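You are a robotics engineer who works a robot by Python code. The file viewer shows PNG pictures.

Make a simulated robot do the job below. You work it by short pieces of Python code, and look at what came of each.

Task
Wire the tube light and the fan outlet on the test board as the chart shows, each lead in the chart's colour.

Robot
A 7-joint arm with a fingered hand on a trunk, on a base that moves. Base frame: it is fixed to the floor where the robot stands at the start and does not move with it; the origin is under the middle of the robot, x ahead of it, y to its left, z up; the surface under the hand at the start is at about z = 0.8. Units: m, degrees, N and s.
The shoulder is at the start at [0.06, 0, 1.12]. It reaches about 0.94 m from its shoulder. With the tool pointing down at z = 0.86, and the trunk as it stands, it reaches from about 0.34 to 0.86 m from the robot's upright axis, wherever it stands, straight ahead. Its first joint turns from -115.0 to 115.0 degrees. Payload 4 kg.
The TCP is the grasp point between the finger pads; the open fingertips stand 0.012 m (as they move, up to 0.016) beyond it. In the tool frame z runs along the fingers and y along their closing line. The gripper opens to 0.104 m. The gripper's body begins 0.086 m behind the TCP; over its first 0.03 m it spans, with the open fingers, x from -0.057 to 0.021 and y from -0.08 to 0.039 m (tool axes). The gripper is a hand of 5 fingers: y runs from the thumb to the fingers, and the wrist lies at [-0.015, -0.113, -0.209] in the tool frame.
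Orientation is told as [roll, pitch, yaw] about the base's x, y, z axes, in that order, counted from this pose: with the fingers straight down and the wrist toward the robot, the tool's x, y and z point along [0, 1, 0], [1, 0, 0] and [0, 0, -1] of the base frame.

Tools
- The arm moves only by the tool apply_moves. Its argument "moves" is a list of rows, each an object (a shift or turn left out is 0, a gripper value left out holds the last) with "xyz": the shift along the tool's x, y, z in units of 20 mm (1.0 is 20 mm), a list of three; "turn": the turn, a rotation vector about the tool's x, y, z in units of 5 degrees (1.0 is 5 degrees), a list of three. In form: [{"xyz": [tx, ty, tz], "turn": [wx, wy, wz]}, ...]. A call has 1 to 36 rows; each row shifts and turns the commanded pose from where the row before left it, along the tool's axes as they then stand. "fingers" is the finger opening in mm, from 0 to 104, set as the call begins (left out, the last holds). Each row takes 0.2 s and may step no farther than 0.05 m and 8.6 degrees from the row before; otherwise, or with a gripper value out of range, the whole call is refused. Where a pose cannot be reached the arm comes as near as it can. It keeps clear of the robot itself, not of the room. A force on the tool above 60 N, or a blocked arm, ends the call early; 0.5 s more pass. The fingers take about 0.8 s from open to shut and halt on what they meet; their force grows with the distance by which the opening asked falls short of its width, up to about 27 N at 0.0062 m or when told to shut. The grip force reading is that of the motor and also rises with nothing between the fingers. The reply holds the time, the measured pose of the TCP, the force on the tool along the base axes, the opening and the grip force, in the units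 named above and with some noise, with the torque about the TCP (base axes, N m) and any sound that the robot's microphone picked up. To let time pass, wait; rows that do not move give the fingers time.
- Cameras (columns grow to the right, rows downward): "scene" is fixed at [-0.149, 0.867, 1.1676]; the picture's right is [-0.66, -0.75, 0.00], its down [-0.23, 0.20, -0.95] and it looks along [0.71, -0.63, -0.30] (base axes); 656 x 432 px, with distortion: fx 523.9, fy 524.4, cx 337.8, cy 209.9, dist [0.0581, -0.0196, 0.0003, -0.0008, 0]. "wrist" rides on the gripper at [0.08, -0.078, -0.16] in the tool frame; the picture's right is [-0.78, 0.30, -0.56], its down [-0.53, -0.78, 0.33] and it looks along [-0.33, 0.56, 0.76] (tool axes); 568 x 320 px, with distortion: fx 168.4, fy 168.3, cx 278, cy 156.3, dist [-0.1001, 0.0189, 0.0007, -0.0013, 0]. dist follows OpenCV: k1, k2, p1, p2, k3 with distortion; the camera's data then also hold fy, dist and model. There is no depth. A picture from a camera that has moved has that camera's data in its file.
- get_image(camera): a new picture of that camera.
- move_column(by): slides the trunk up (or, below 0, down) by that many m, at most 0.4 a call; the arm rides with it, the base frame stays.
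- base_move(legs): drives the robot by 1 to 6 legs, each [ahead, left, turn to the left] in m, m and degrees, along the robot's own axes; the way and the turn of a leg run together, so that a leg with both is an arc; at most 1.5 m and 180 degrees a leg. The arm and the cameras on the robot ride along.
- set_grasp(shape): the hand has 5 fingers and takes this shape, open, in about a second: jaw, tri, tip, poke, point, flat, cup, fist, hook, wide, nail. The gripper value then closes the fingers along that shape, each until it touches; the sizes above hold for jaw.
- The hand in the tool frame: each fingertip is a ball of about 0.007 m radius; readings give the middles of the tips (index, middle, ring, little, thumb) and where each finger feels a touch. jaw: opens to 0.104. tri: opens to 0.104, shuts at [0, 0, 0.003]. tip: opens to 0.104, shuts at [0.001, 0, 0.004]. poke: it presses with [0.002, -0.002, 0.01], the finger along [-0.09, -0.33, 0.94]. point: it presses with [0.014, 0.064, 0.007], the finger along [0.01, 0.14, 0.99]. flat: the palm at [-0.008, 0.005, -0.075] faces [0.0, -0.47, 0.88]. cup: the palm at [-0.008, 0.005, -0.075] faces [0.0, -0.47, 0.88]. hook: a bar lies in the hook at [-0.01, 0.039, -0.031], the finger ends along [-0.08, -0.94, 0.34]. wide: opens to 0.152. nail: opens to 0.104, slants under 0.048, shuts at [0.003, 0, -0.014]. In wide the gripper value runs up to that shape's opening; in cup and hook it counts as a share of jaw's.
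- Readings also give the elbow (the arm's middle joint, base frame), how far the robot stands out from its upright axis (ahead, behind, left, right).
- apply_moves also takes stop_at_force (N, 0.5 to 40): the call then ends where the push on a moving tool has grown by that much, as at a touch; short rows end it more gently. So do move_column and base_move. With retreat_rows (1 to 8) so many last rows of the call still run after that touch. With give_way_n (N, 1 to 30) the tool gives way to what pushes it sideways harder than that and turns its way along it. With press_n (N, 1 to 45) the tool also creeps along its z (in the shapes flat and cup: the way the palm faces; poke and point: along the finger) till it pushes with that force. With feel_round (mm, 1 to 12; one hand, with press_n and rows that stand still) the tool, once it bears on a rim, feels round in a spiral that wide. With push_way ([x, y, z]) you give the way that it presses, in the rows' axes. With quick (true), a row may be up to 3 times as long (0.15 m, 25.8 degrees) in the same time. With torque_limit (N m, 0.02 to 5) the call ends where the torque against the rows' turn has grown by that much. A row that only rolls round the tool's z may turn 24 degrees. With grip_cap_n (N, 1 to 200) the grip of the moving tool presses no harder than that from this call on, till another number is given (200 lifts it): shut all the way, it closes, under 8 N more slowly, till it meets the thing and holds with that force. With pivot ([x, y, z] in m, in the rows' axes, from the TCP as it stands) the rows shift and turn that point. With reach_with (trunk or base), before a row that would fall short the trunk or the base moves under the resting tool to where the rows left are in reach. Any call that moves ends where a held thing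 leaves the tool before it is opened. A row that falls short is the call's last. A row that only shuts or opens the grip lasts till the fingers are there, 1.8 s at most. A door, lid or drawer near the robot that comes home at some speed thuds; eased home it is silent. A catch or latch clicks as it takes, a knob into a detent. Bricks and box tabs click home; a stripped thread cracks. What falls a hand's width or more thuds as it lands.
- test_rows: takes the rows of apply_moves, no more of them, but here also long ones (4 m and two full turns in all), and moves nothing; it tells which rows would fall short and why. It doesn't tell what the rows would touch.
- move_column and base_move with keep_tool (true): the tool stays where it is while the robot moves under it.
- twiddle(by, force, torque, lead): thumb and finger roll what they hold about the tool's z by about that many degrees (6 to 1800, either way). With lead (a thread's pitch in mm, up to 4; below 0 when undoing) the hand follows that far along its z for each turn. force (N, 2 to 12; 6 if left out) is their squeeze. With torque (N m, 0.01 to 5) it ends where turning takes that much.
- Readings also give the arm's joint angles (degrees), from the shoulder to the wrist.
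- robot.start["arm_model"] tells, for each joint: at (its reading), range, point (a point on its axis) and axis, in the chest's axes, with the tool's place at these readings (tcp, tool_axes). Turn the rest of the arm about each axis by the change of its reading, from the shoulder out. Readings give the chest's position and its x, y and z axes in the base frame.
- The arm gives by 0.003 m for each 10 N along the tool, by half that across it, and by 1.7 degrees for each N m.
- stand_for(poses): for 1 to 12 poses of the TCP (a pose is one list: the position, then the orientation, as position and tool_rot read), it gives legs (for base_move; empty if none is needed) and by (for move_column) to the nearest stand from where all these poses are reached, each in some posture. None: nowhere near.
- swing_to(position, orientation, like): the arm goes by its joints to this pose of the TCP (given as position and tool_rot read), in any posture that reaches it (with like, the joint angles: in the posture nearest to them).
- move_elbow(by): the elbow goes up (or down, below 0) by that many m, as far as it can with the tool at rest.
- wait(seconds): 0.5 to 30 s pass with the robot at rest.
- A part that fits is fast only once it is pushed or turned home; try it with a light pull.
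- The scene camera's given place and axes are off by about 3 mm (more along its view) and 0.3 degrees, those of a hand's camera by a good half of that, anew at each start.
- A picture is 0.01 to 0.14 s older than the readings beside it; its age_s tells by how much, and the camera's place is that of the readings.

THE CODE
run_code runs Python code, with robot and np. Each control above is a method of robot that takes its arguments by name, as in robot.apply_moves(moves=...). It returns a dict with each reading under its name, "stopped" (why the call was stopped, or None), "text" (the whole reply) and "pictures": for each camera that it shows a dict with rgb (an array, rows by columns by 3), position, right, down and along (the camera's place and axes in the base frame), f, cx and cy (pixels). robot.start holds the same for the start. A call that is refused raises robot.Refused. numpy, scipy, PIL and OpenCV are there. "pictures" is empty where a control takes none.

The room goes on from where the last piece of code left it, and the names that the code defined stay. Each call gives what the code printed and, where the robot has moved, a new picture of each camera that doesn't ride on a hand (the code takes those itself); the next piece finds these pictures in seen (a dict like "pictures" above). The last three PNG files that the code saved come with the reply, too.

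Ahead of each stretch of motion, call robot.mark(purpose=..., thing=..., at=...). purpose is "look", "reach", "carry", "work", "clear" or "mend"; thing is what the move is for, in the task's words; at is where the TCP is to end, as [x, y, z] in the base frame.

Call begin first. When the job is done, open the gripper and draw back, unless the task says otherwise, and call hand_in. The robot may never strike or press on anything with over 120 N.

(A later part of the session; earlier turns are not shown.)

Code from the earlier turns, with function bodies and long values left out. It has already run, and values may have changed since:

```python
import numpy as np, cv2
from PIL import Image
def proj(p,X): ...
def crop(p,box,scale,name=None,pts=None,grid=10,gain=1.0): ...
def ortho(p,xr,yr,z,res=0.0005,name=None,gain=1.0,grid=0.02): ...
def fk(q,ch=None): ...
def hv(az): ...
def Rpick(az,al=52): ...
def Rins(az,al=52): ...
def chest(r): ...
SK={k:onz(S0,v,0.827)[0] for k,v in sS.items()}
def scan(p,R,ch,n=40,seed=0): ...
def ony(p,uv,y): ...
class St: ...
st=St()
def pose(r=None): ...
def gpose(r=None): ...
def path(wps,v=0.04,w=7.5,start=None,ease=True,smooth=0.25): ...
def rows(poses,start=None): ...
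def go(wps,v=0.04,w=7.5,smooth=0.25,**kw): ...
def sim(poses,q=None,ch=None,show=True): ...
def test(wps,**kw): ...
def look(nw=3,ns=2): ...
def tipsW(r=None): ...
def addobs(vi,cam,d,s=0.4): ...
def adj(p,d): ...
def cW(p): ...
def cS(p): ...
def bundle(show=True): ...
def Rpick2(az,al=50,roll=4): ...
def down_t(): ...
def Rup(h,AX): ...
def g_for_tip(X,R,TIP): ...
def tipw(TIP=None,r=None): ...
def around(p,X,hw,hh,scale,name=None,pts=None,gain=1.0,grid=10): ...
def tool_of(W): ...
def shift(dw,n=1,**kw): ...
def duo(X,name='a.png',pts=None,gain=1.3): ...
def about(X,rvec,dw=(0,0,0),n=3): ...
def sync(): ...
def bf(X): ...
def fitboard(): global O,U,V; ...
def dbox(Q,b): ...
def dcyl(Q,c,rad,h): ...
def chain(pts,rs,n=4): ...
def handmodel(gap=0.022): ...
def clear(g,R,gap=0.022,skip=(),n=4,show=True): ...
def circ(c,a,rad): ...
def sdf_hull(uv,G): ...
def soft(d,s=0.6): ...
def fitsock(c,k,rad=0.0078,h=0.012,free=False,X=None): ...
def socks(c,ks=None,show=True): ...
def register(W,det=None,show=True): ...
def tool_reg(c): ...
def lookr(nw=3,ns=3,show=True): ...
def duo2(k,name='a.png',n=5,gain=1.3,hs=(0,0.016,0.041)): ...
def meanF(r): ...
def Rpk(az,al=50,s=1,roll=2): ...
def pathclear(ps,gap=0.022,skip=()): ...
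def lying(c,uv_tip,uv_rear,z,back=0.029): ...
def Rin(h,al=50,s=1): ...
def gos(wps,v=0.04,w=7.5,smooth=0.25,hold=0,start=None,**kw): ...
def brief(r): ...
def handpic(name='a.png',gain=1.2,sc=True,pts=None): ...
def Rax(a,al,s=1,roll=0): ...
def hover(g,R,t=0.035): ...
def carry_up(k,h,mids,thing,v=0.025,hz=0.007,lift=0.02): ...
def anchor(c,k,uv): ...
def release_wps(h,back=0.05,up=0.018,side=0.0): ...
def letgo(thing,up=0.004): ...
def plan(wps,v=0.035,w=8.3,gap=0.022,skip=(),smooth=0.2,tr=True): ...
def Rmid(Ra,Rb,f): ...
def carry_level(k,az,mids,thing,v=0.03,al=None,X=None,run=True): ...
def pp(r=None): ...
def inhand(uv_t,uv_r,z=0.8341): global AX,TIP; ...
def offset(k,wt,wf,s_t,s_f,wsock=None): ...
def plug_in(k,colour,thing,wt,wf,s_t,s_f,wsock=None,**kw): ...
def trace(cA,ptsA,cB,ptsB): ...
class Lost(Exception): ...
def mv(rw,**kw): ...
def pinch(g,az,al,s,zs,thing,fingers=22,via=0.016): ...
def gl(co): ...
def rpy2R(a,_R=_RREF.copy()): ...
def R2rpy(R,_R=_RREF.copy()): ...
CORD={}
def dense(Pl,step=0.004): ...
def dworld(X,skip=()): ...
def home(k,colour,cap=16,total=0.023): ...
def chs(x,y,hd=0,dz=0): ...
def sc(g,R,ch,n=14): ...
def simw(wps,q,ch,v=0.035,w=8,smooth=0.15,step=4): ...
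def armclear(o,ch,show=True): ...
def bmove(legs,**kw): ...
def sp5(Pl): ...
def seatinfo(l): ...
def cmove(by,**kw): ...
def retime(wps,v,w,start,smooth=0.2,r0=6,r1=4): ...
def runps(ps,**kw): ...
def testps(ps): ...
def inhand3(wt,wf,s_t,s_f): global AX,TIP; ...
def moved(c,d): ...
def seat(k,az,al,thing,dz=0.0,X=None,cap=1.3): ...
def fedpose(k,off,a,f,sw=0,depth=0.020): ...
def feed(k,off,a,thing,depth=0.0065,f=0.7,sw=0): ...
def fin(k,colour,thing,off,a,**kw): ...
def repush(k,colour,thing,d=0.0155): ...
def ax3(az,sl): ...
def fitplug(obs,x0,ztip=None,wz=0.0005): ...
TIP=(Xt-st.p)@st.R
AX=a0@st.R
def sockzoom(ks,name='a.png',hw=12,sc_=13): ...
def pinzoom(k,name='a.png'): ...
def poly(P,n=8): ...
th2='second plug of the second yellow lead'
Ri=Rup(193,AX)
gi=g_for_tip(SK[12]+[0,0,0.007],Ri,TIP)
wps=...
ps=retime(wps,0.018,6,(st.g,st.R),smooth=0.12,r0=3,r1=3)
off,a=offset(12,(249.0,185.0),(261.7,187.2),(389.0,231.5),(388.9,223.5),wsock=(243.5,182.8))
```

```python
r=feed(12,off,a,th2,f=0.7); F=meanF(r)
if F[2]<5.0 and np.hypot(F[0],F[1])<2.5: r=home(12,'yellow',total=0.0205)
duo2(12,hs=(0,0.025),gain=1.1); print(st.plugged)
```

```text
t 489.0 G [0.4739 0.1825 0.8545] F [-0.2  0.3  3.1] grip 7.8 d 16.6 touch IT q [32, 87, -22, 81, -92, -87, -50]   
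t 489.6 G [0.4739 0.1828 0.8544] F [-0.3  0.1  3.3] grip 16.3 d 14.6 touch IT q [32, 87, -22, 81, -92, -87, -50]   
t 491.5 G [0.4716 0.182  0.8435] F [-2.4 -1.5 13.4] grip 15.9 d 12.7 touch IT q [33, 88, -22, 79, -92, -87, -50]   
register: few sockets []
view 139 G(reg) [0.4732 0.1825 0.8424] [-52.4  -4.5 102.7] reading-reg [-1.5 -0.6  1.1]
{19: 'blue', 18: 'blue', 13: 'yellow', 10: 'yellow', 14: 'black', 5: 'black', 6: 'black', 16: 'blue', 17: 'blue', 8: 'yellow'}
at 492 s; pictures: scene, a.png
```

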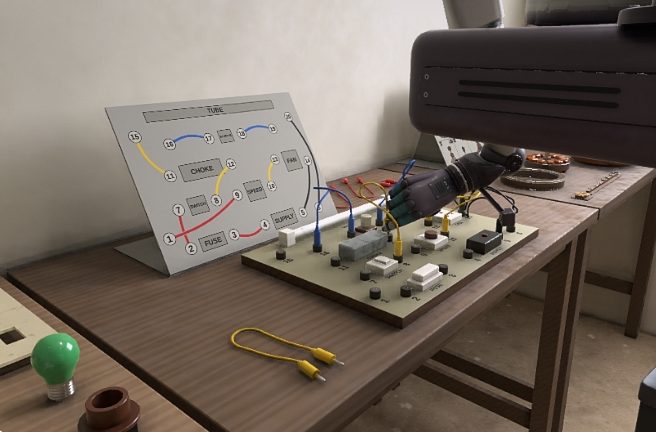

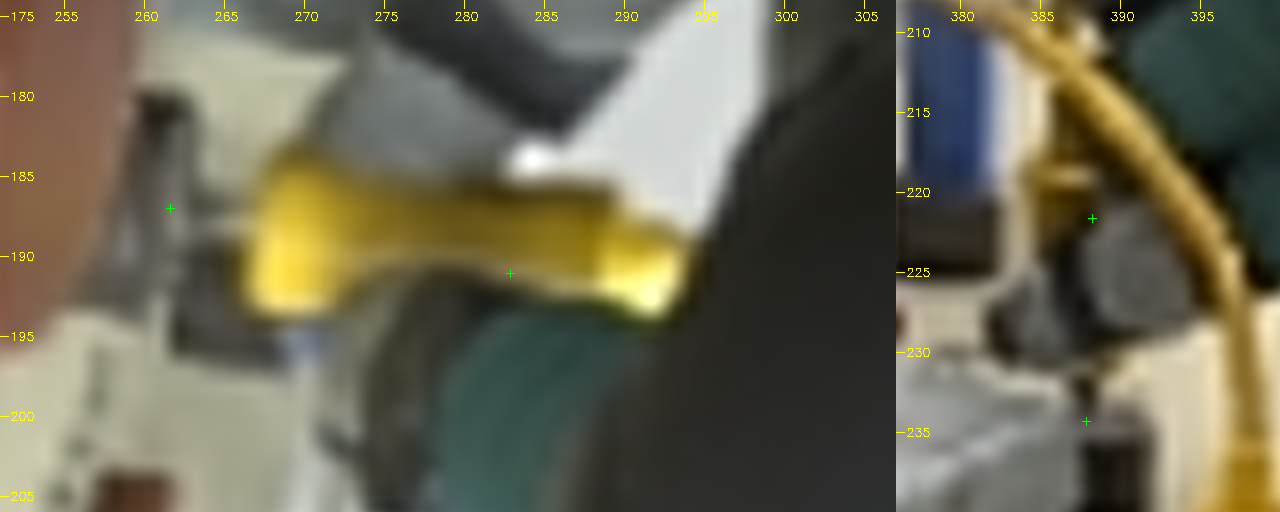

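```python
robot.mark(purpose='mend',thing=th2+', grip it higher',at=[float(SK[12][0]),float(SK[12][1]),0.858])
mv(shift([0,0,0.004],1)+[{'xyz':[0,0,0]}],fingers=17)
lookr(3,2)
gos([(SK[12]+[0,0,0.028],st.R)],v=0.008,hold=1)
duo2(12,hs=(0,0.008,0.033),gain=1.1,n=3)
```

```text
t 492.5 G [0.4732 0.1834 0.8425] F [ 0.6 -0.8 -0.5] grip 0.1 d 30.8 touch I q [33, 88, -22, 80, -92, -86, -50]   
register: few sockets []
view 140 G(reg) [0.4731 0.1828 0.8414] [-52.1  -4.3 102.7] reading-reg [0.1 0.5 1.1]
t 493.6 G [0.4733 0.1806 0.8584] F [-0.3 -0.6 -0.5] grip 0.0 d 32.8  q [32, 86, -23, 81, -93, -87, -49]   
register: few sockets []
view 141 G(reg) [0.4747 0.1797 0.857 ] [-52.1  -4.2 102.8] reading-reg [-1.4  0.9  1.4]
at 494 s; pictures: scene, a.png
```

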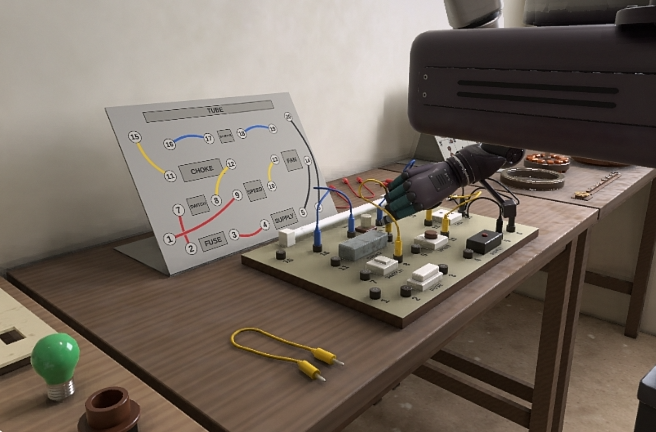

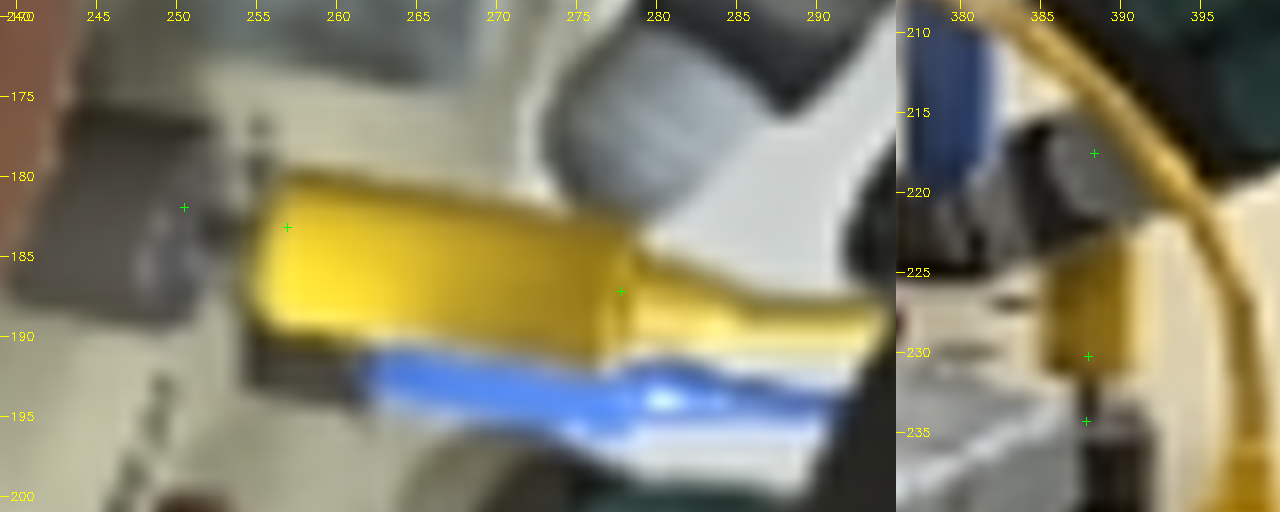

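```python
mv(shift([-0.001,0,-0.0025],1))
repush(12,'yellow',th2,0.013)
```

```text
t 494.1 G [0.4724 0.1785 0.8555] F [0.1 0.9 0.3] grip 0.2 d 32.8  q [33, 86, -23, 81, -93, -87, -50]   
t 495.6 G [0.4736 0.1798 0.8559] F [0.  0.2 0.4] grip 16.0 d 20.0 touch IT q [33, 86, -23, 81, -93, -87, -50]   
t 497.3 G [0.4723 0.18   0.8478] F [-1.4  1.5 11.5] grip 15.9 d 19.8 touch IT q [33, 88, -22, 79, -92, -87, -50] heard: snap  
register: few sockets []
view 142 G(reg) [0.4726 0.1795 0.8456] [-52.5  -4.5 102.8] reading-reg [-0.2  0.4  2.2]
{19: 'blue', 18: 'blue', 13: 'yellow', 10: 'yellow', 14: 'black', 5: 'black', 6: 'black', 16: 'blue', 17: 'blue', 8: 'yellow', 12: 'yellow'}
at 497 s; pictures: scene, a.png
```

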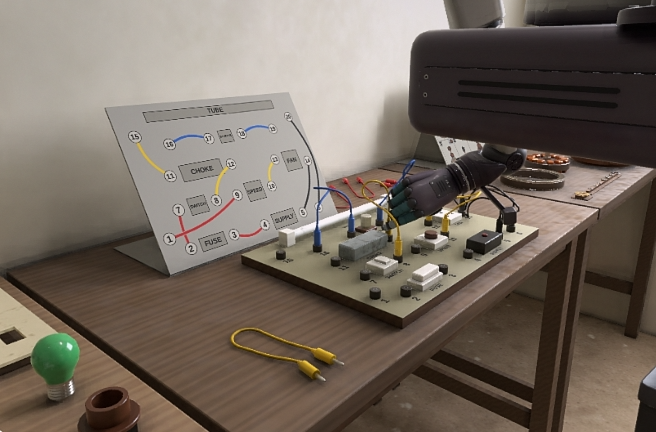

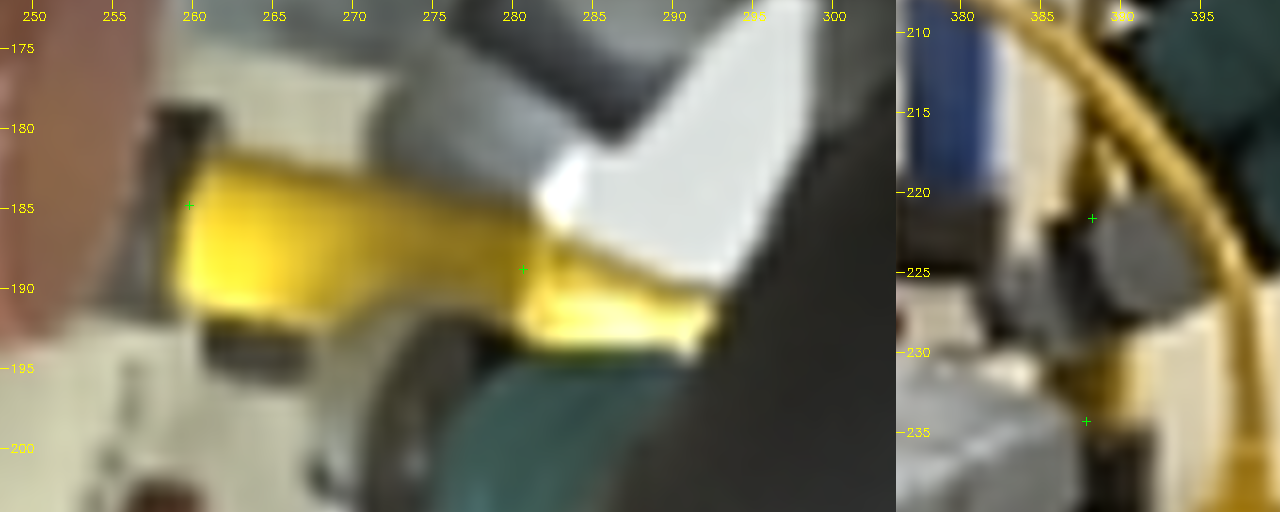

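```python
S0=robot.start['pictures']['scene']
try:
    s0=cS(st.views[0]['S'])
except Exception as e:
    print(e)
a=ortho(s0,(0.2,0.8),(0.38,0.75),0.804,res=0.0007,gain=1.2); b=ortho(st.s,(0.2,0.8),(0.38,0.75),0.804,res=0.0007,gain=1.2)
Image.fromarray(np.hstack([a,b])).save('a.png')
crop(st.s,(220,315,360,395),9,'b.png',grid=10,gain=1.1)
for l in st.log:
    if l['t'] in (119.0,216.1,309.7,370.9,437.4,10.7,75.1,184.0,283.5): print(l['t'],np.round(gpose(l)[0],3),np.round(np.degrees(np.arctan2(pose(l)[1][1,0],pose(l)[1][0,0]))))
```

```text
10.7 [ 0.453 -0.126  0.809] -173.0
75.1 [ 0.571 -0.086  0.81 ] 114.0
119.0 [ 0.46  -0.269  0.822] -1.0
184.0 [ 0.493 -0.132  0.809] 50.0
216.1 [ 0.581 -0.193  0.809] 147.0
283.5 [ 0.438 -0.157  0.81 ] -132.0
309.7 [0.504 0.501 0.809] -12.0
370.9 [0.682 0.599 0.808] 6.0
437.4 [0.458 0.602 0.809] -134.0
at 497 s; pictures: a.png, b.png
```

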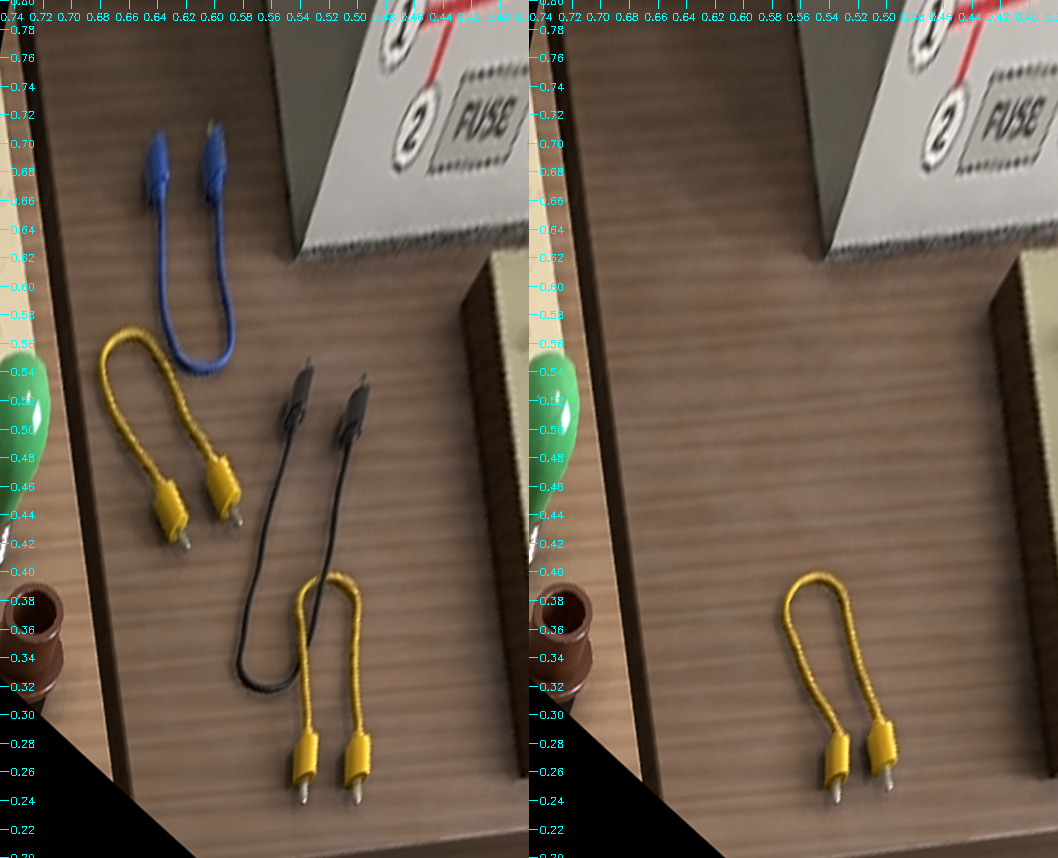

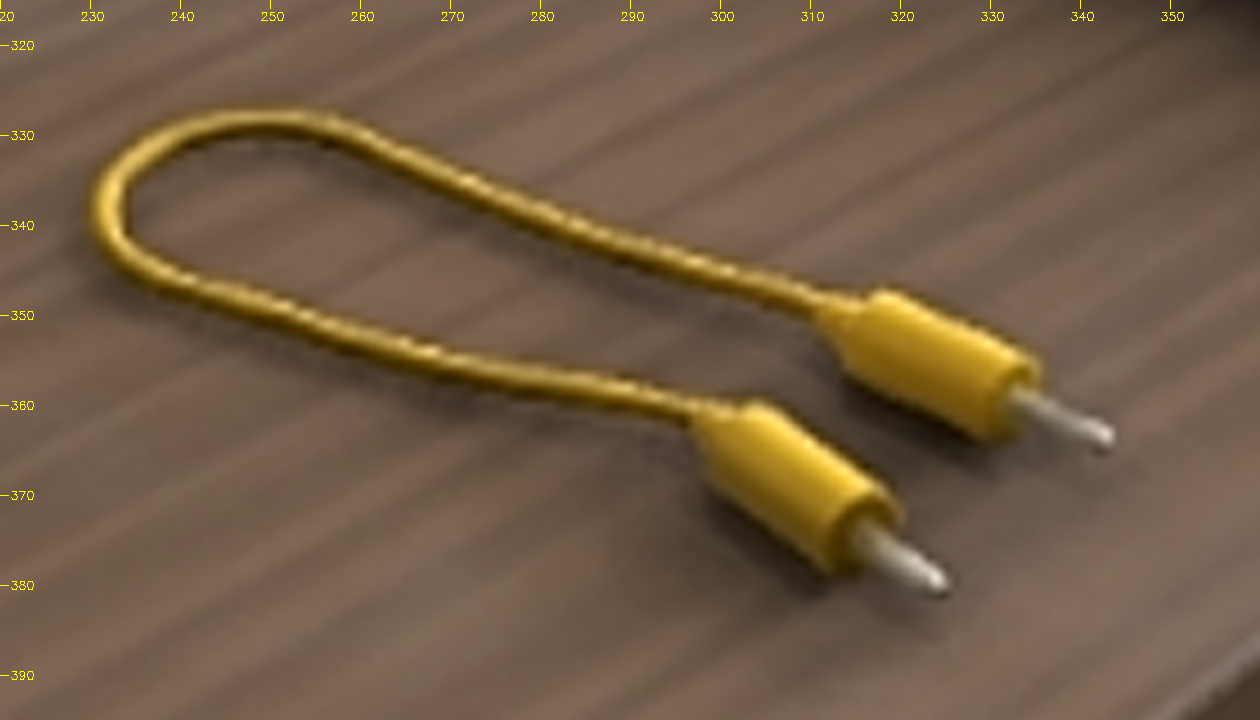

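```python
CORD['y812']=poly([(0.394,0.24,0.863),(0.40,0.245,0.885),(0.425,0.255,0.905),(0.46,0.265,0.915),(0.485,0.255,0.93),(0.485,0.22,0.935),(0.478,0.19,0.905),(0.4725,0.18,0.863)])
print(np.round(proj(st.s,CORD['y812'][::8])))
AX0=np.array([0.786,-0.04,0.617])
for k in (15,11):
  for h in range(90,215,15):
    R_=Rup(h,AX0); print(k,h,clear(SK[k]+[0,0,0.0145],R_,0.012,skip=('s%d'%k,),show=False)[:3], sc(SK[k]+[0,0,0.0145],R_,chest(st.r),n=4)[:1])
g,az=lying(st.s,(343.2,363.5),(316,352.3),0.8055,back=0.0305)
g_b,az_b=lying(st.s,(325,380),(302,364.5),0.8055,back=0.0305)
print(sc(g,Rpk(az,78),chest(st.r),n=4))
```

```text
[[398. 235.]
 [394. 222.]
 [379. 209.]
 [361. 200.]
 [355. 187.]
 [369. 181.]
 [383. 195.]]
15 90 [(26.6, 'index', 'board'), (27.7, 'tips', 'tube'), (28.6, 'thumb', 'board')] [[2, 91, 32, 89, 49, -86, -86]]
15 105 [(26.6, 'index', 'board'), (28.6, 'thumb', 'board'), (30.6, 'tips', 'tube')] [[17, 98, 41, 97, 22, -89, -98]]
15 120 [(26.6, 'index', 'board'), (28.6, 'thumb', 'board'), (33.7, 'tips', 'tube')] [[32, 103, 43, 104, 0, -83, -112]]
15 135 [(26.6, 'index', 'board'), (28.6, 'thumb', 'board'), (33.0, 'tips', 'cord1617')] [[38, 101, 39, 107, -13, -70, -114]]
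15 150 [(26.2, 'thumb', 'cord1617'), (26.6, 'index', 'board'), (28.6, 'thumb', 'board')] [[46, 98, 36, 108, -29, -54, -115]]
15 165 [(19.4, 'thumb', 'cord1617'), (26.6, 'index', 'board'), (28.6, 'thumb', 'board')] [[57, 100, 39, 105, -47, -33, -114]]
15 180 [(10.2, 'thumb', 'cord1617'), (20.8, 'wrist', 'y812'), (24.8, 'thumb', 'p16')] [[76, 116, 56, 99, -69, 6, -121]]
15 195 [(-3.4, 'cam', 'p8'), (-3.0, 'cam', 'y812'), (-1.0, 'thumb', 'cord1617')] [[82, 130, 72, 92, -71, 39, -138]]
15 210 [(-18.2, 'wrist', 'y812'), (-11.9, 'thumb', 'cord1617'), (2.9, 'thumb', 'p16')] [[75, 135, 86, 82, -72, 62, -148]]
11 90 [(14.4, 'tips', 'choke'), (21.9, 'curl', 'cord1617'), (25.5, 'index', 'choke')] [[-2, 87, 20, 105, 51, -84, -67]]
11 105 [(14.4, 'tips', 'choke'), (26.6, 'index', 'board'), (28.2, 'thumb', 'choke')] [[3, 88, 18, 112, 32, -88, -69]]
11 120 [(10.9, 'tips', 'choke'), (22.2, 'thumb', 'choke'), (25.0, 'thumb', 'switch')] [[49, 108, 36, 116, -15, -87, -116]]
11 135 [(7.7, 'tips', 'choke'), (15.8, 'thumb', 'choke'), (21.7, 'thumb', 'switch')] [[55, 103, 31, 118, -28, -72, -117]]
11 150 [(5.2, 'tips', 'choke'), (9.4, 'thumb', 'choke'), (19.7, 'thumb', 'switch')] [[63, 100, 29, 117, -43, -54, -117]]
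11 165 [(3.3, 'tips', 'choke'), (3.8, 'thumb', 'choke'), (20.6, 'thumb', 'switch')] [[75, 100, 33, 113, -63, -30, -112]]
11 180 [(0.8, 'thumb', 'choke'), (2.3, 'tips', 'choke'), (22.8, 'thumb', 'switch')] [[98, 117, 50, 108, -61, 15, -141]]
11 195 [(0.6, 'thumb', 'choke'), (2.3, 'tips', 'choke'), (19.3, 'thumb', 'y812')] [[98, 123, 60, 100, -61, 40, -149]]
11 210 [(0.6, 'thumb', 'choke'), (1.6, 'thumb', 'y812'), (3.2, 'tips', 'choke')] [[96, 133, 74, 91, -70, 66, -152]]
az 192.9 len 40.7 pinch [0.2764 0.5054 0.8055]
az 181.3 len 40.8 pinch [0.2674 0.5361 0.8055]
[[24, 86, 30, 109, -19, 14, -93], [63, 126, 61, 109, -100, 63, -50]]
at 497 s; pictures: none, as the robot has not moved
```

```python
th3='first plug of the third yellow lead'
g,az=lying(st.s,(343.2,363.5),(316,352.3),0.8055,back=0.0305)
Rh=Rpk(az,78); gh=hover(g+[0,0,0.002],Rh,0.035)
g0=st.g+[0,0,0.004]
wps=[(g0+hv(200)*0.016+[0,0,0.016],st.R),(np.array([0.415,0.15,0.915]),st.R),(np.array([0.345,0.18,0.945]),Rmid(st.R,Rh,0.15)),(np.array([0.30,0.30,0.94]),Rmid(st.R,Rh,0.5)),(np.array([0.28,0.46,0.89]),Rmid(st.R,Rh,0.95)),(gh,Rh)]
ps=retime(wps,0.035,8,(g0,st.R),smooth=0.12,r0=4,r1=3); o=sim(ps); pathclear(ps[2:],0.02); armclear(o,chest(st.r))
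print(np.round(o[::3]).astype(int)); testps(ps)
```

```text
az 192.9 len 40.7 pinch [0.2764 0.5054 0.8055]
sim n 19 end [-20.  72. -12. 115. -94. -47.   8.   0.] min [ -20.   60.  -29.   80. -107.  -88.  -54.    0.] max [ 40.  87. -12. 128. -93. -47.   8.   0.]
path clearance [(17.5, 'tips', 'p12', 0), (42.1, 'tips', 'y812', 1), (44.4, 'index', 'table', 16)]
arm clearance [(50, 'k5', 0), (61, 'k5', 1), (62, 'y1013', 0)] elbow end [0.372 0.48  1.39 ]
[[  34   87  -22   80  -93  -86  -50    0]
 [  39   80  -22   88 -100  -88  -52    0]
 [  36   68  -28  106 -107  -83  -54    0]
 [  19   61  -29  123 -103  -69  -45    0]
 [   0   60  -23  128  -96  -56  -25    0]
 [ -17   65  -15  120  -97  -49    4    0]
 [ -20   72  -12  115  -94  -47    8    0]]
every row is in reach
at 497 s; pictures: scene
```

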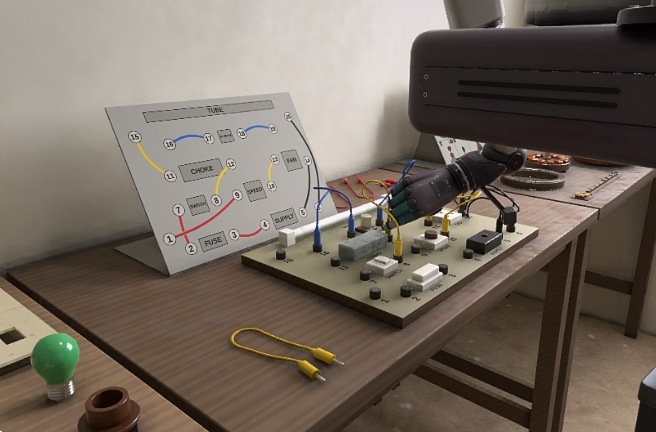

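```python
robot.mark(purpose='clear',thing=th2,at=[float(x) for x in g0])
mv(shift([0,0,0.005],1),fingers=17); st.g=g0
pathclear(ps,0.02)
robot.mark(purpose='reach',thing=th3,at=[float(x) for x in g])
runps(ps); lookr(4,3)
a=around(st.c,g,50,32,10,gain=1.2); b=around(st.s,g,32,32,10,gain=1.2); Image.fromarray(np.hstack([a,b])).save('a.png')
crop(st.s,(300,160,540,280),6,'b.png',grid=10,gain=1.1)
```

```text
t 498.1 G [0.4709 0.1794 0.8491] F [0.5 0.4 0.9] grip 0.0 d 31.5  q [33, 88, -23, 80, -92, -87, -50]   
path clearance [(1.7, 'tips', 'p12', 0), (4.0, 'tips', 'p12', 1), (17.5, 'tips', 'p12', 2)]
t 503.2 G [0.2707 0.4931 0.8379] F [ 0.   0.4 -0.5] grip 0.1 d 31.5  q [-25, 74, -16, 114, -91, -52, 8]   
register: few sockets []
view 143 G(reg) [0.2701 0.4938 0.8365] [ 12.6   2.1 102.9] reading-reg [ 0.6 -0.8  1.4]
at 503 s; pictures: scene, a.png, b.png
```

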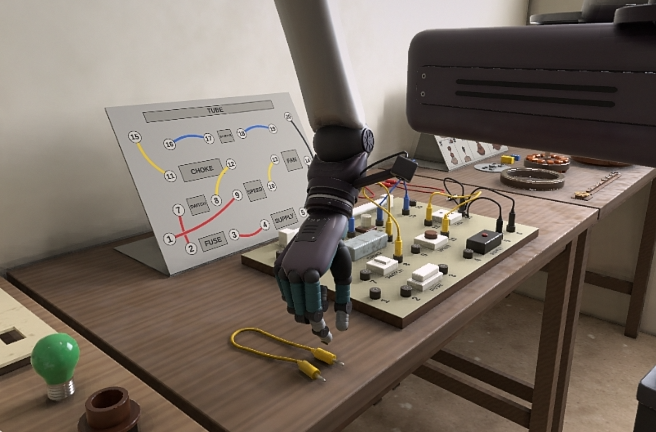

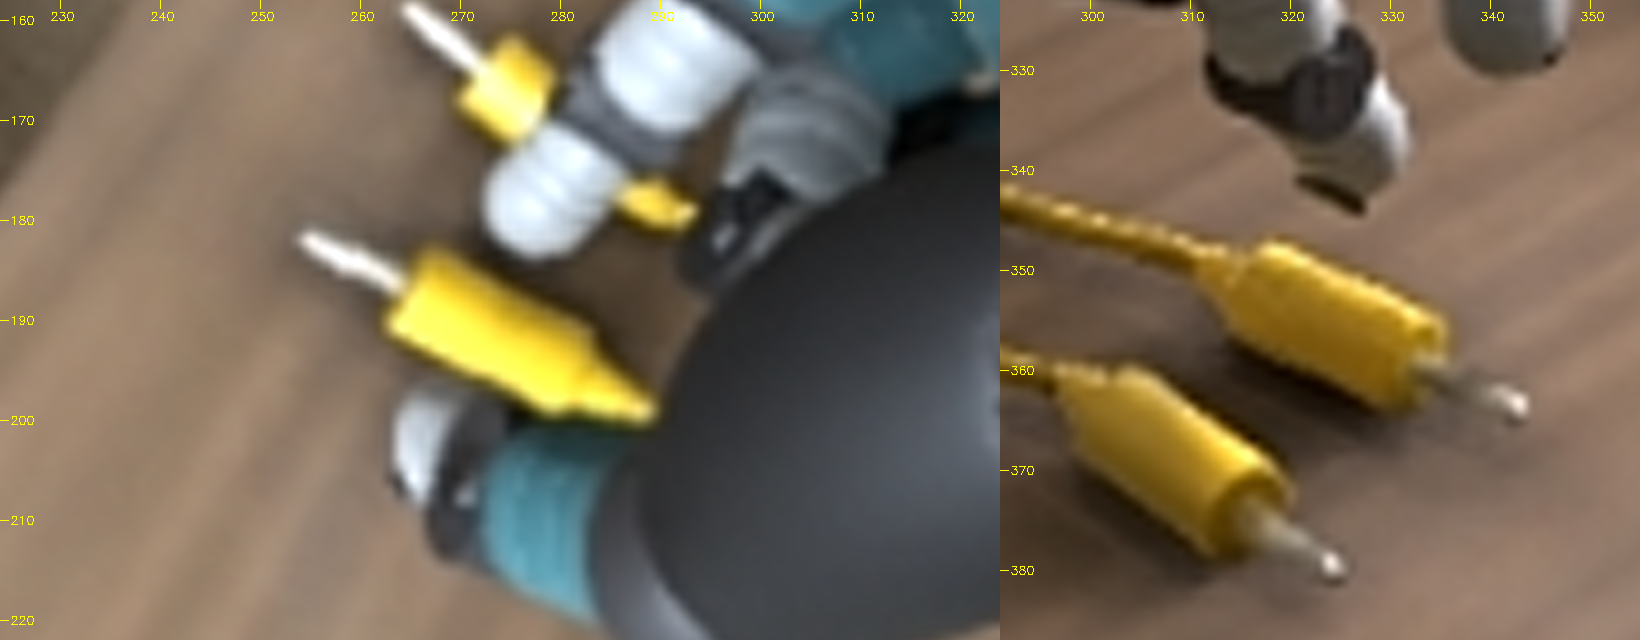

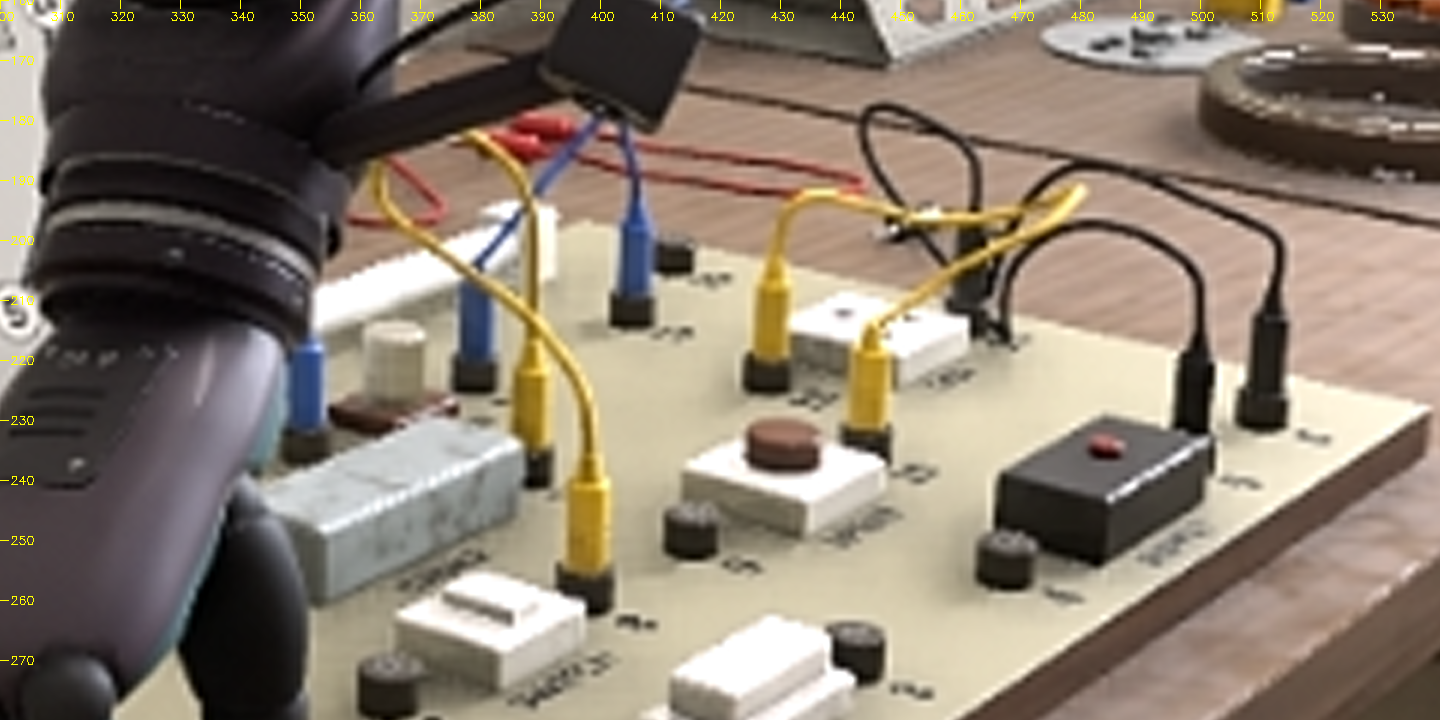

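```python
tipX,aX=fitplug([(st.c,(254,181.6),0),(st.c,(264.5,187.0),0.016),(st.c,(280.8,195),0.041),(st.s,(343.3,363.6),0),(st.s,(332.5,359.5),0.016)],[0.247,0.499,0.8055,193,0])
g,az=lying(st.c,(254,181.6),(280.8,195),0.8055,back=0.0305)
```

```text
tip [0.2477 0.4977 0.8045] az 192.1 slope -1.9 sd [0.2 0.3 0.4 0.9 1.4] res [-0.   0.   0.1 -0.  -0.1 -0.  -0.   0.  -0.  -0.1]
az 191.4 len 40.5 pinch [0.2773 0.5033 0.8055]
at 503 s; pictures: none, as the robot has not moved
```

```python
g=np.array([0.2775,0.5037,0.8055]); az=191.8
r=pinch(g,az,78,1,0.7993,th3,fingers=18); seatinfo(r)
wps=carry_level(1,185,[((0.30,0.44,0.865),188)],th3,v=0.025)
lookr(3,3); handpic(); seatinfo(st.r)
```

```text
t 504.4 G [0.2766 0.5043 0.8091] F [ 0.3 -0.8  0.3] grip 0.1 d 32.9 touch I q [-25, 78, -14, 110, -87, -50, 7]   
t 505.9 G [0.2762 0.5042 0.8096] F [-0.2  0.   1. ] grip 4.9 d 20.5 touch IT q [-25, 78, -14, 110, -87, -50, 7]   
505.9 touch dz [np.float64(-0.3), np.float64(-3.3)] d 20.5 gap 0.004 F 1.02 grip 4.9 Gz 0.8096
sim n 9 end [ -10.   77.  -29.  106. -101.  -63.    9.    0.] min [ -25.   71.  -29.  106. -102.  -63.    8.    0.] max [-10.  77. -15. 115. -88. -51.  10.   0.]
path clearance [(10.3, 'tips', 's1', 7), (20.7, 'tips', 's1', 6), (25.3, 'tips', 's1', 5)]
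t 507.2 G [0.2784 0.5038 0.8224] F [0.1 0.1 0.1] grip 4.2 d 20.5 touch IT q [-25, 76, -15, 112, -88, -51, 8]   
t 509.7 G [0.3283 0.3619 0.8481] F [ 0.5  0.4 -0.4] grip 4.5 d 20.5 touch IT q [-10, 76, -28, 106, -102, -63, 9]   
register: few sockets [11]
reg n 1 rot [-0. -0.  0.] mm [-0.  0. -0.] med res 0.01
view 144 G(reg) [0.3281 0.3615 0.8478] [11.8  2.3 95.1] reading-reg [0.2 0.4 0.2]
509.7 touch dz [np.float64(-1.1), np.float64(-2.5)] d 20.5 gap 0.005 F -0.4 grip 4.5 Gz 0.8481
at 511 s; pictures: scene, a.png
```

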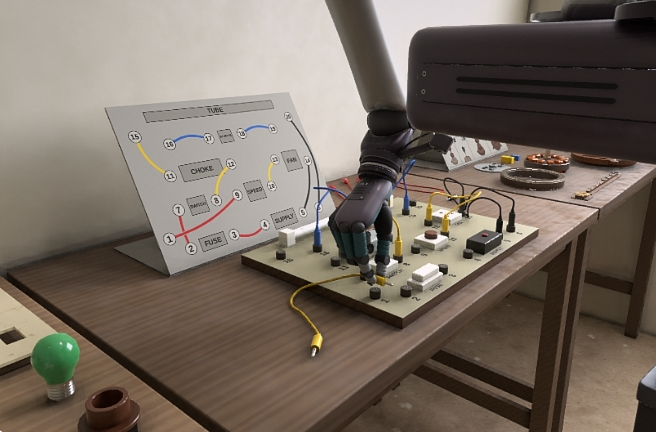

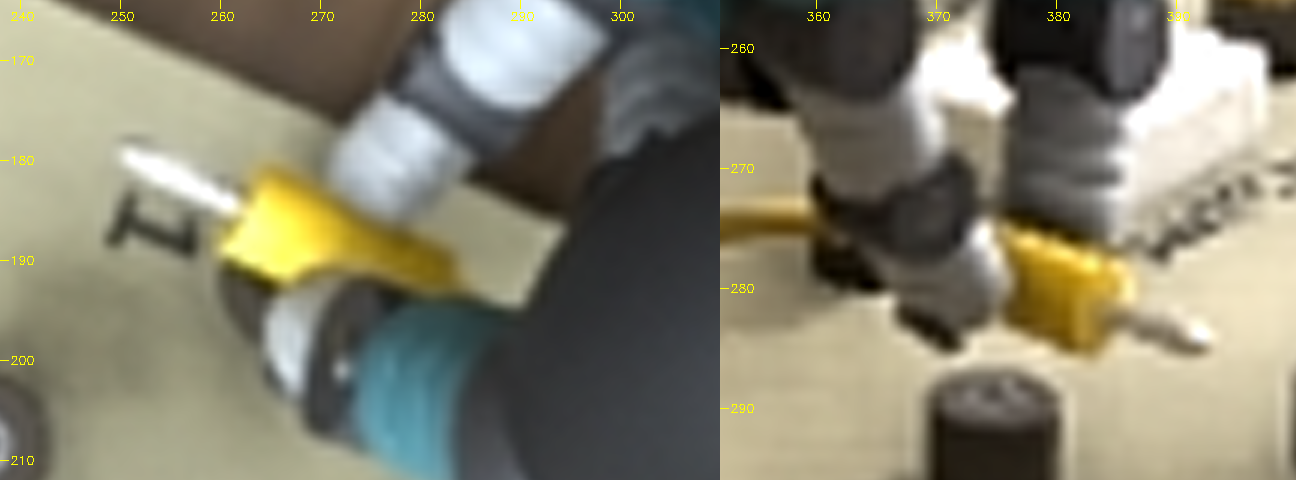

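```python
seat(1,185,52,th3,dz=0.0)
```

```text
t 512.2 G [0.3289 0.3647 0.84  ] F [ 0.8 -0.6  8.6] grip 4.6 d 21.3 touch IT q [-9, 78, -28, 105, -101, -63, 10]   
t 513.7 G [0.3271 0.3652 0.836 ] F [1.  0.8 2.7] grip 1.3 d 23.9 touch IT q [-12, 89, -31, 84, -117, -80, 43]   
register: few sockets []
view 145 G(reg) [0.3282 0.365  0.8351] [38.1  1.9 95. ] reading-reg [-1.1  0.1  0.9]
pinch above the plug axis, mm: 1.0 pp [ 0.0017 -0.0001  0.0043]
513.7 touch dz [np.float64(-1.0), np.float64(-0.9)] d 23.9 gap 0.0049 F 2.68 grip 1.3 Gz 0.836
at 514 s; pictures: scene, a.png
```

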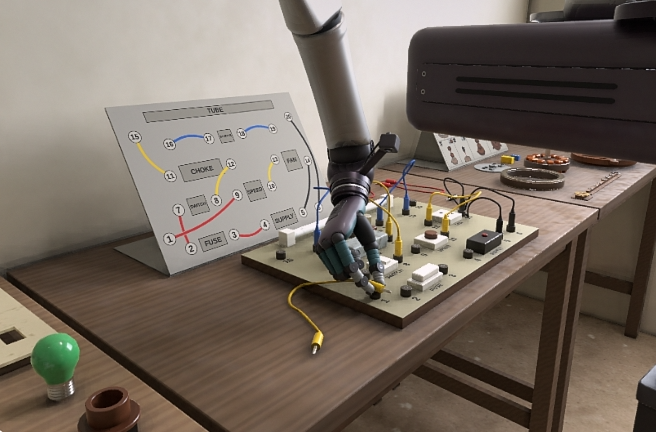

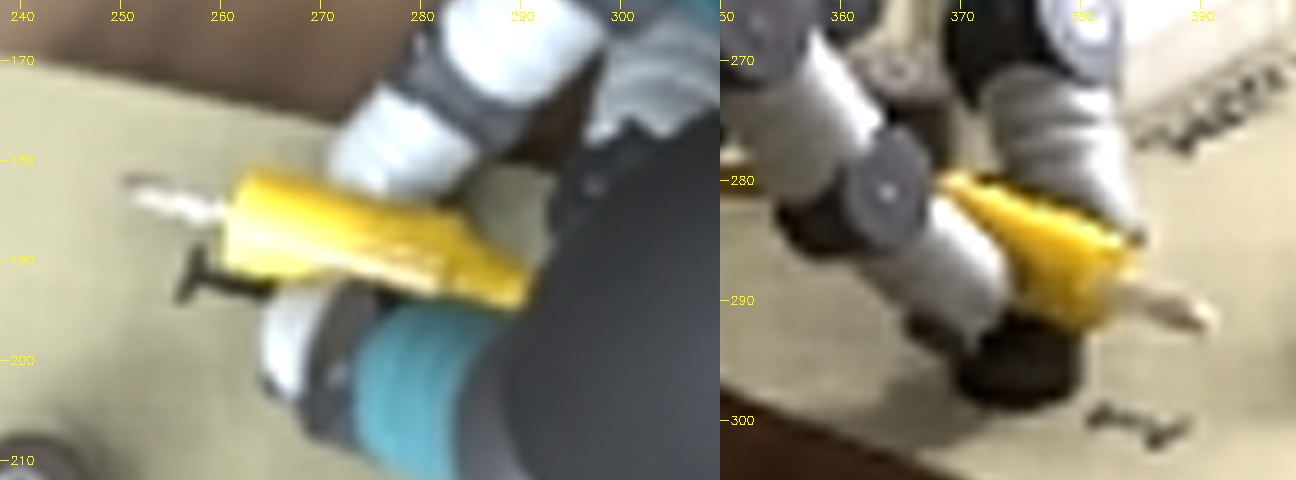

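```python
mv([{'xyz':[0,0,0]}],fingers=0,grip_cap_n=7)
lookr(3,3); handpic()
inhand((250.2,182.2),(283,189.8))
Ri=Rup(178,AX); gi=g_for_tip(SK[15]+[0,0,0.007],Ri,TIP)
wps=[(st.g+[0,0,0.02],st.R),(np.array([0.365,0.39,0.885]),Rmid(st.R,Ri,0.3)),(np.array([0.45,0.405,0.895]),Rmid(st.R,Ri,0.7)),(np.array([0.535,0.392,0.895]),Ri),(gi+[0,0,0.012],Ri),(gi,Ri)]
ps=retime(wps,0.02,7,(st.g,st.R),smooth=0.12,r0=3,r1=3); o=sim(ps); pathclear(ps[3:],0.012,skip=('s15',)); armclear(o,chest(st.r)); clear(gi-[0,0,0.026],Ri,0.012,skip=('s15',)); testps(ps)
```

```text
t 514.5 G [0.3268 0.365  0.8358] F [ 0.8 -0.1  1.9] grip 6.3 d 22.5 touch IT q [-12, 89, -31, 84, -117, -80, 43]   
register: few sockets []
view 146 G(reg) [0.3279 0.3649 0.8349] [38.2  2.  95. ] reading-reg [-1.1  0.1  0.9]
TIP [0.0239 0.0004 0.0231] AX [ 0.7851 -0.0327  0.6185] len 0.04040590358963393
sim n 19 end [  2.  81. -15. 104. -50. -76. -56.   0.] min [ -15.   66.  -32.   85. -117.  -80.  -56.    0.] max [  2.  88. -15. 115. -50. -59.  43.   0.]
path clearance [(11.7, 'thumb', 'cord1617', 15), (12.4, 'thumb', 'cord1617', 14), (14.8, 'thumb', 'cord1617', 13)]
arm clearance [(25, 'y812', 0), (36, 'y812', 1), (44, 'cord1617', 0)] elbow end [0.408 0.355 1.343]
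[(11.7, 'thumb', 'cord1617'), (22.7, 'cam', 'fuse'), (23.4, 'index', 'board'), (23.4, 'wrist', 'y812')]
every row is in reach
at 515 s; pictures: scene, a.png
```

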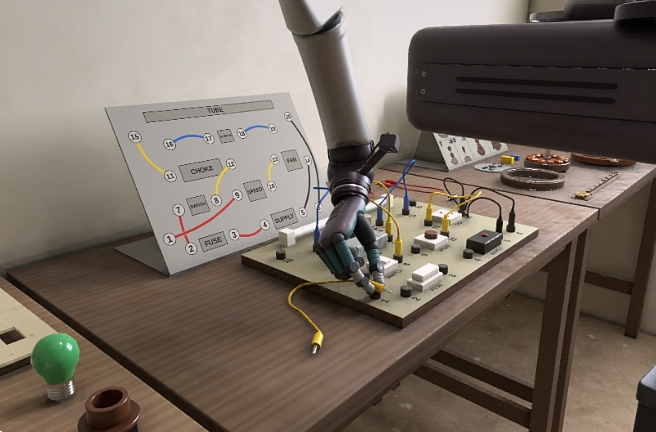

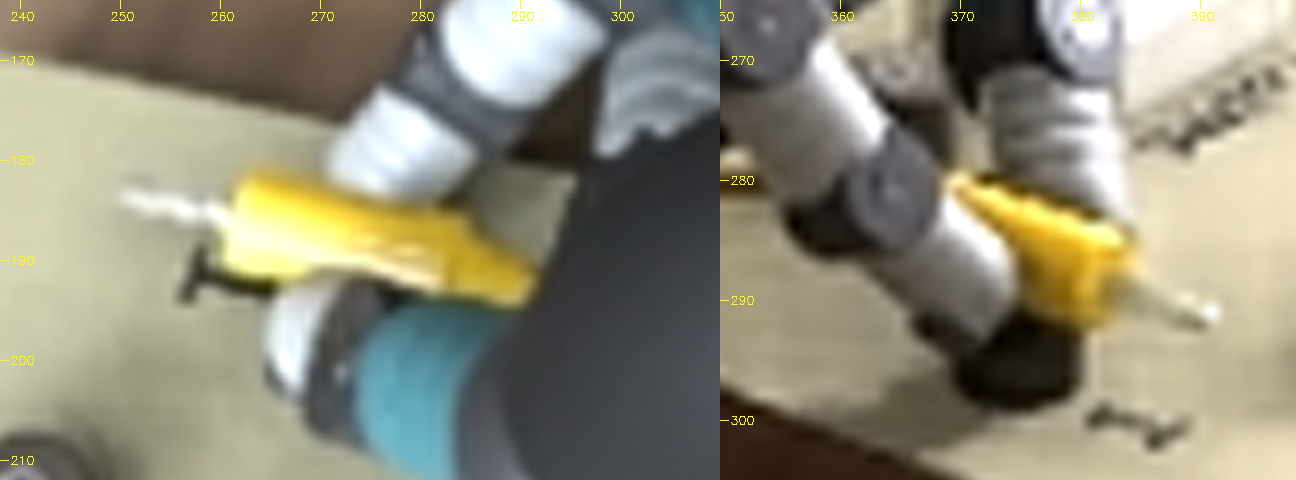

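```python
inhand((250.2,183.0),(283.3,189.8))
Ri=Rup(178,AX); gi=g_for_tip(SK[15]+[0,0,0.007],Ri,TIP)
wps=[(st.g+[0,0,0.02],st.R),(np.array([0.365,0.39,0.885]),Rmid(st.R,Ri,0.3)),(np.array([0.45,0.405,0.895]),Rmid(st.R,Ri,0.7)),(np.array([0.535,0.392,0.895]),Ri),(gi+[0,0,0.012],Ri),(gi,Ri)]
ps=retime(wps,0.018,6.5,(st.g,st.R),smooth=0.12,r0=3,r1=3)
robot.mark(purpose='carry',thing=th3+' to socket 15',at=[float(x) for x in gi])
runps(ps); duo2(15,hs=(0,0.007,0.023,0.048)); pinzoom(15,'b.png')
```

```text
TIP [ 0.0236 -0.0006  0.0229] AX [ 0.7836 -0.0593  0.6185] len 0.04038596960762832
t 519.1 G [0.5374 0.3792 0.8646] F [ 0.1 -0.4  0. ] grip 3.4 d 22.5 touch IT q [1, 82, -17, 103, -50, -78, -53]   
register: few sockets []
view 147 G(reg) [0.5388 0.3788 0.8637] [-51.7  -3.6  88.2] reading-reg [-1.4  0.4  0.9]
at 522 s; pictures: scene, a.png, b.png
```

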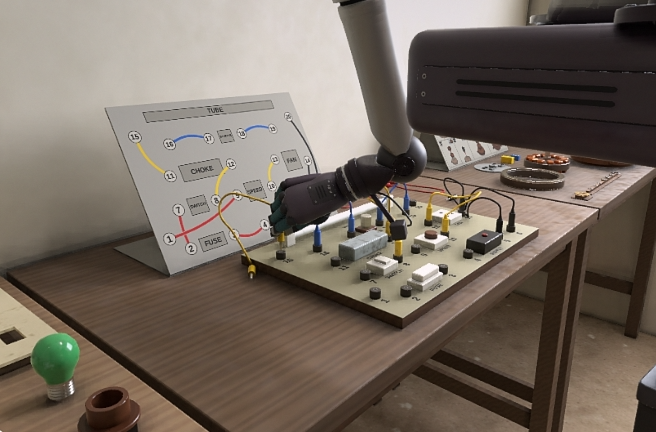

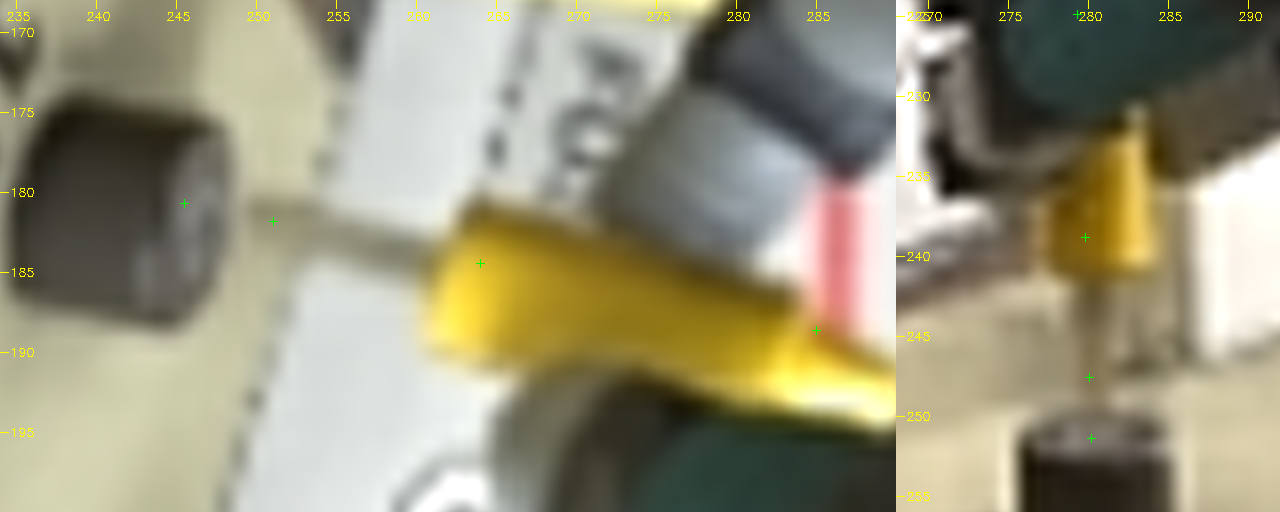

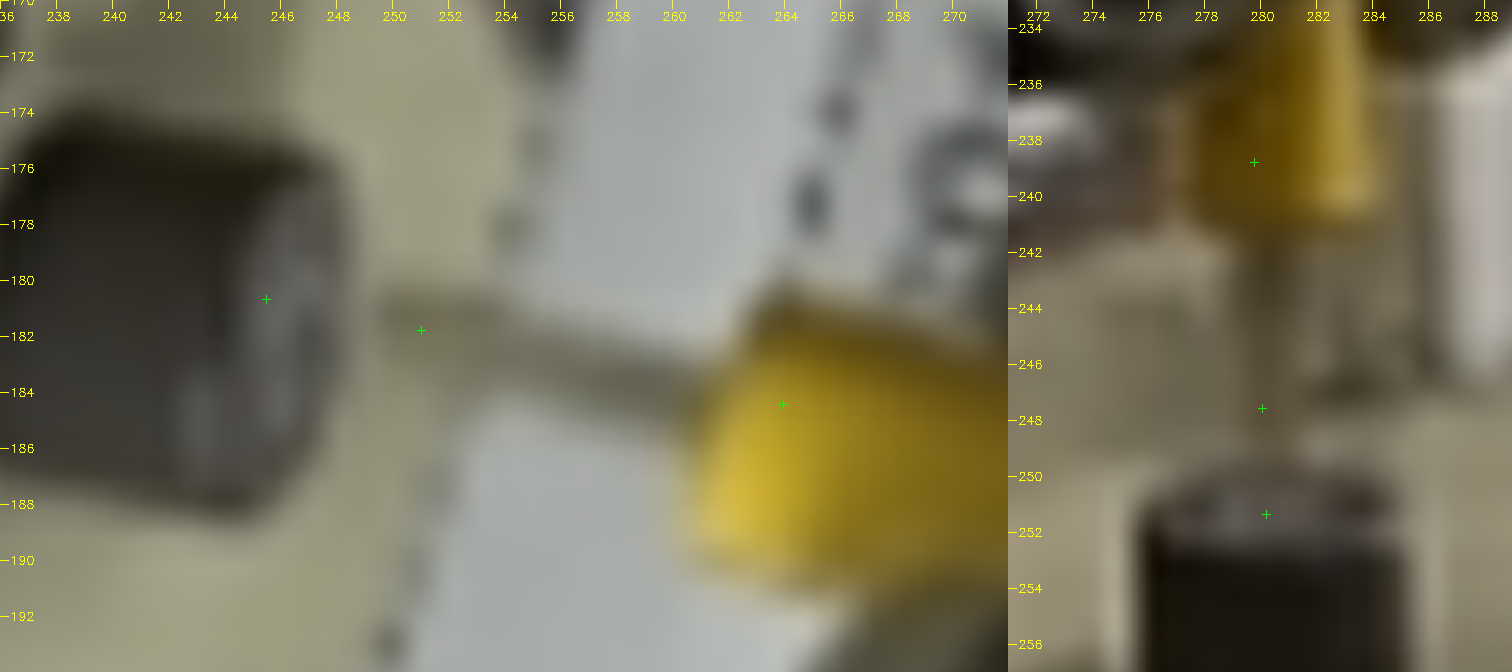

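```python
off,a=offset(15,(249.8,182.1),(262.6,185.3),(280.4,249.3),(280.6,240.6),wsock=(245.7,181.8))
clear(*fedpose(15,off,a,0.7),gap=0.012,skip=('s15',))
if np.linalg.norm(off[:2])<0.004 and np.linalg.norm(a[:2])<0.15: fin(15,'yellow',th3,off,a,f=0.7)
```

```text
tip mm [-1.1  0.3  4.8] [array([-0.41, -0.2 ]), array([-0.05, -0.31])] lean [-1.2 -3. ] len 16.0
[(10.2, 'thumb', 'cord1617'), (22.7, 'index', 'board'), (22.7, 'wrist', 'y812'), (24.8, 'thumb', 'p16')]
t 524.2 G [0.5403 0.3796 0.8533] F [-0.   0.2  2.5] grip 6.8 d 17.5 touch IT q [0, 82, -17, 102, -49, -76, -54]   
t 524.9 G [0.5404 0.3798 0.8535] F [-0.1  0.3  3.4] grip 15.9 d 17.0 touch IT q [0, 82, -17, 102, -49, -76, -54]   
t 527.0 G [0.5391 0.3789 0.8421] F [-2.8 -1.5 16. ] grip 16.4 d 16.3 touch IT q [1, 84, -16, 100, -49, -76, -54]   
register: few sockets []
view 148 G(reg) [0.539  0.3782 0.8403] [-51.1  -1.9  88.1] reading-reg [0.1 0.7 1.8]
{19: 'blue', 18: 'blue', 13: 'yellow', 10: 'yellow', 14: 'black', 5: 'black', 6: 'black', 16: 'blue', 17: 'blue', 8: 'yellow', 12: 'yellow'}
at 527 s; pictures: scene, a.png
```

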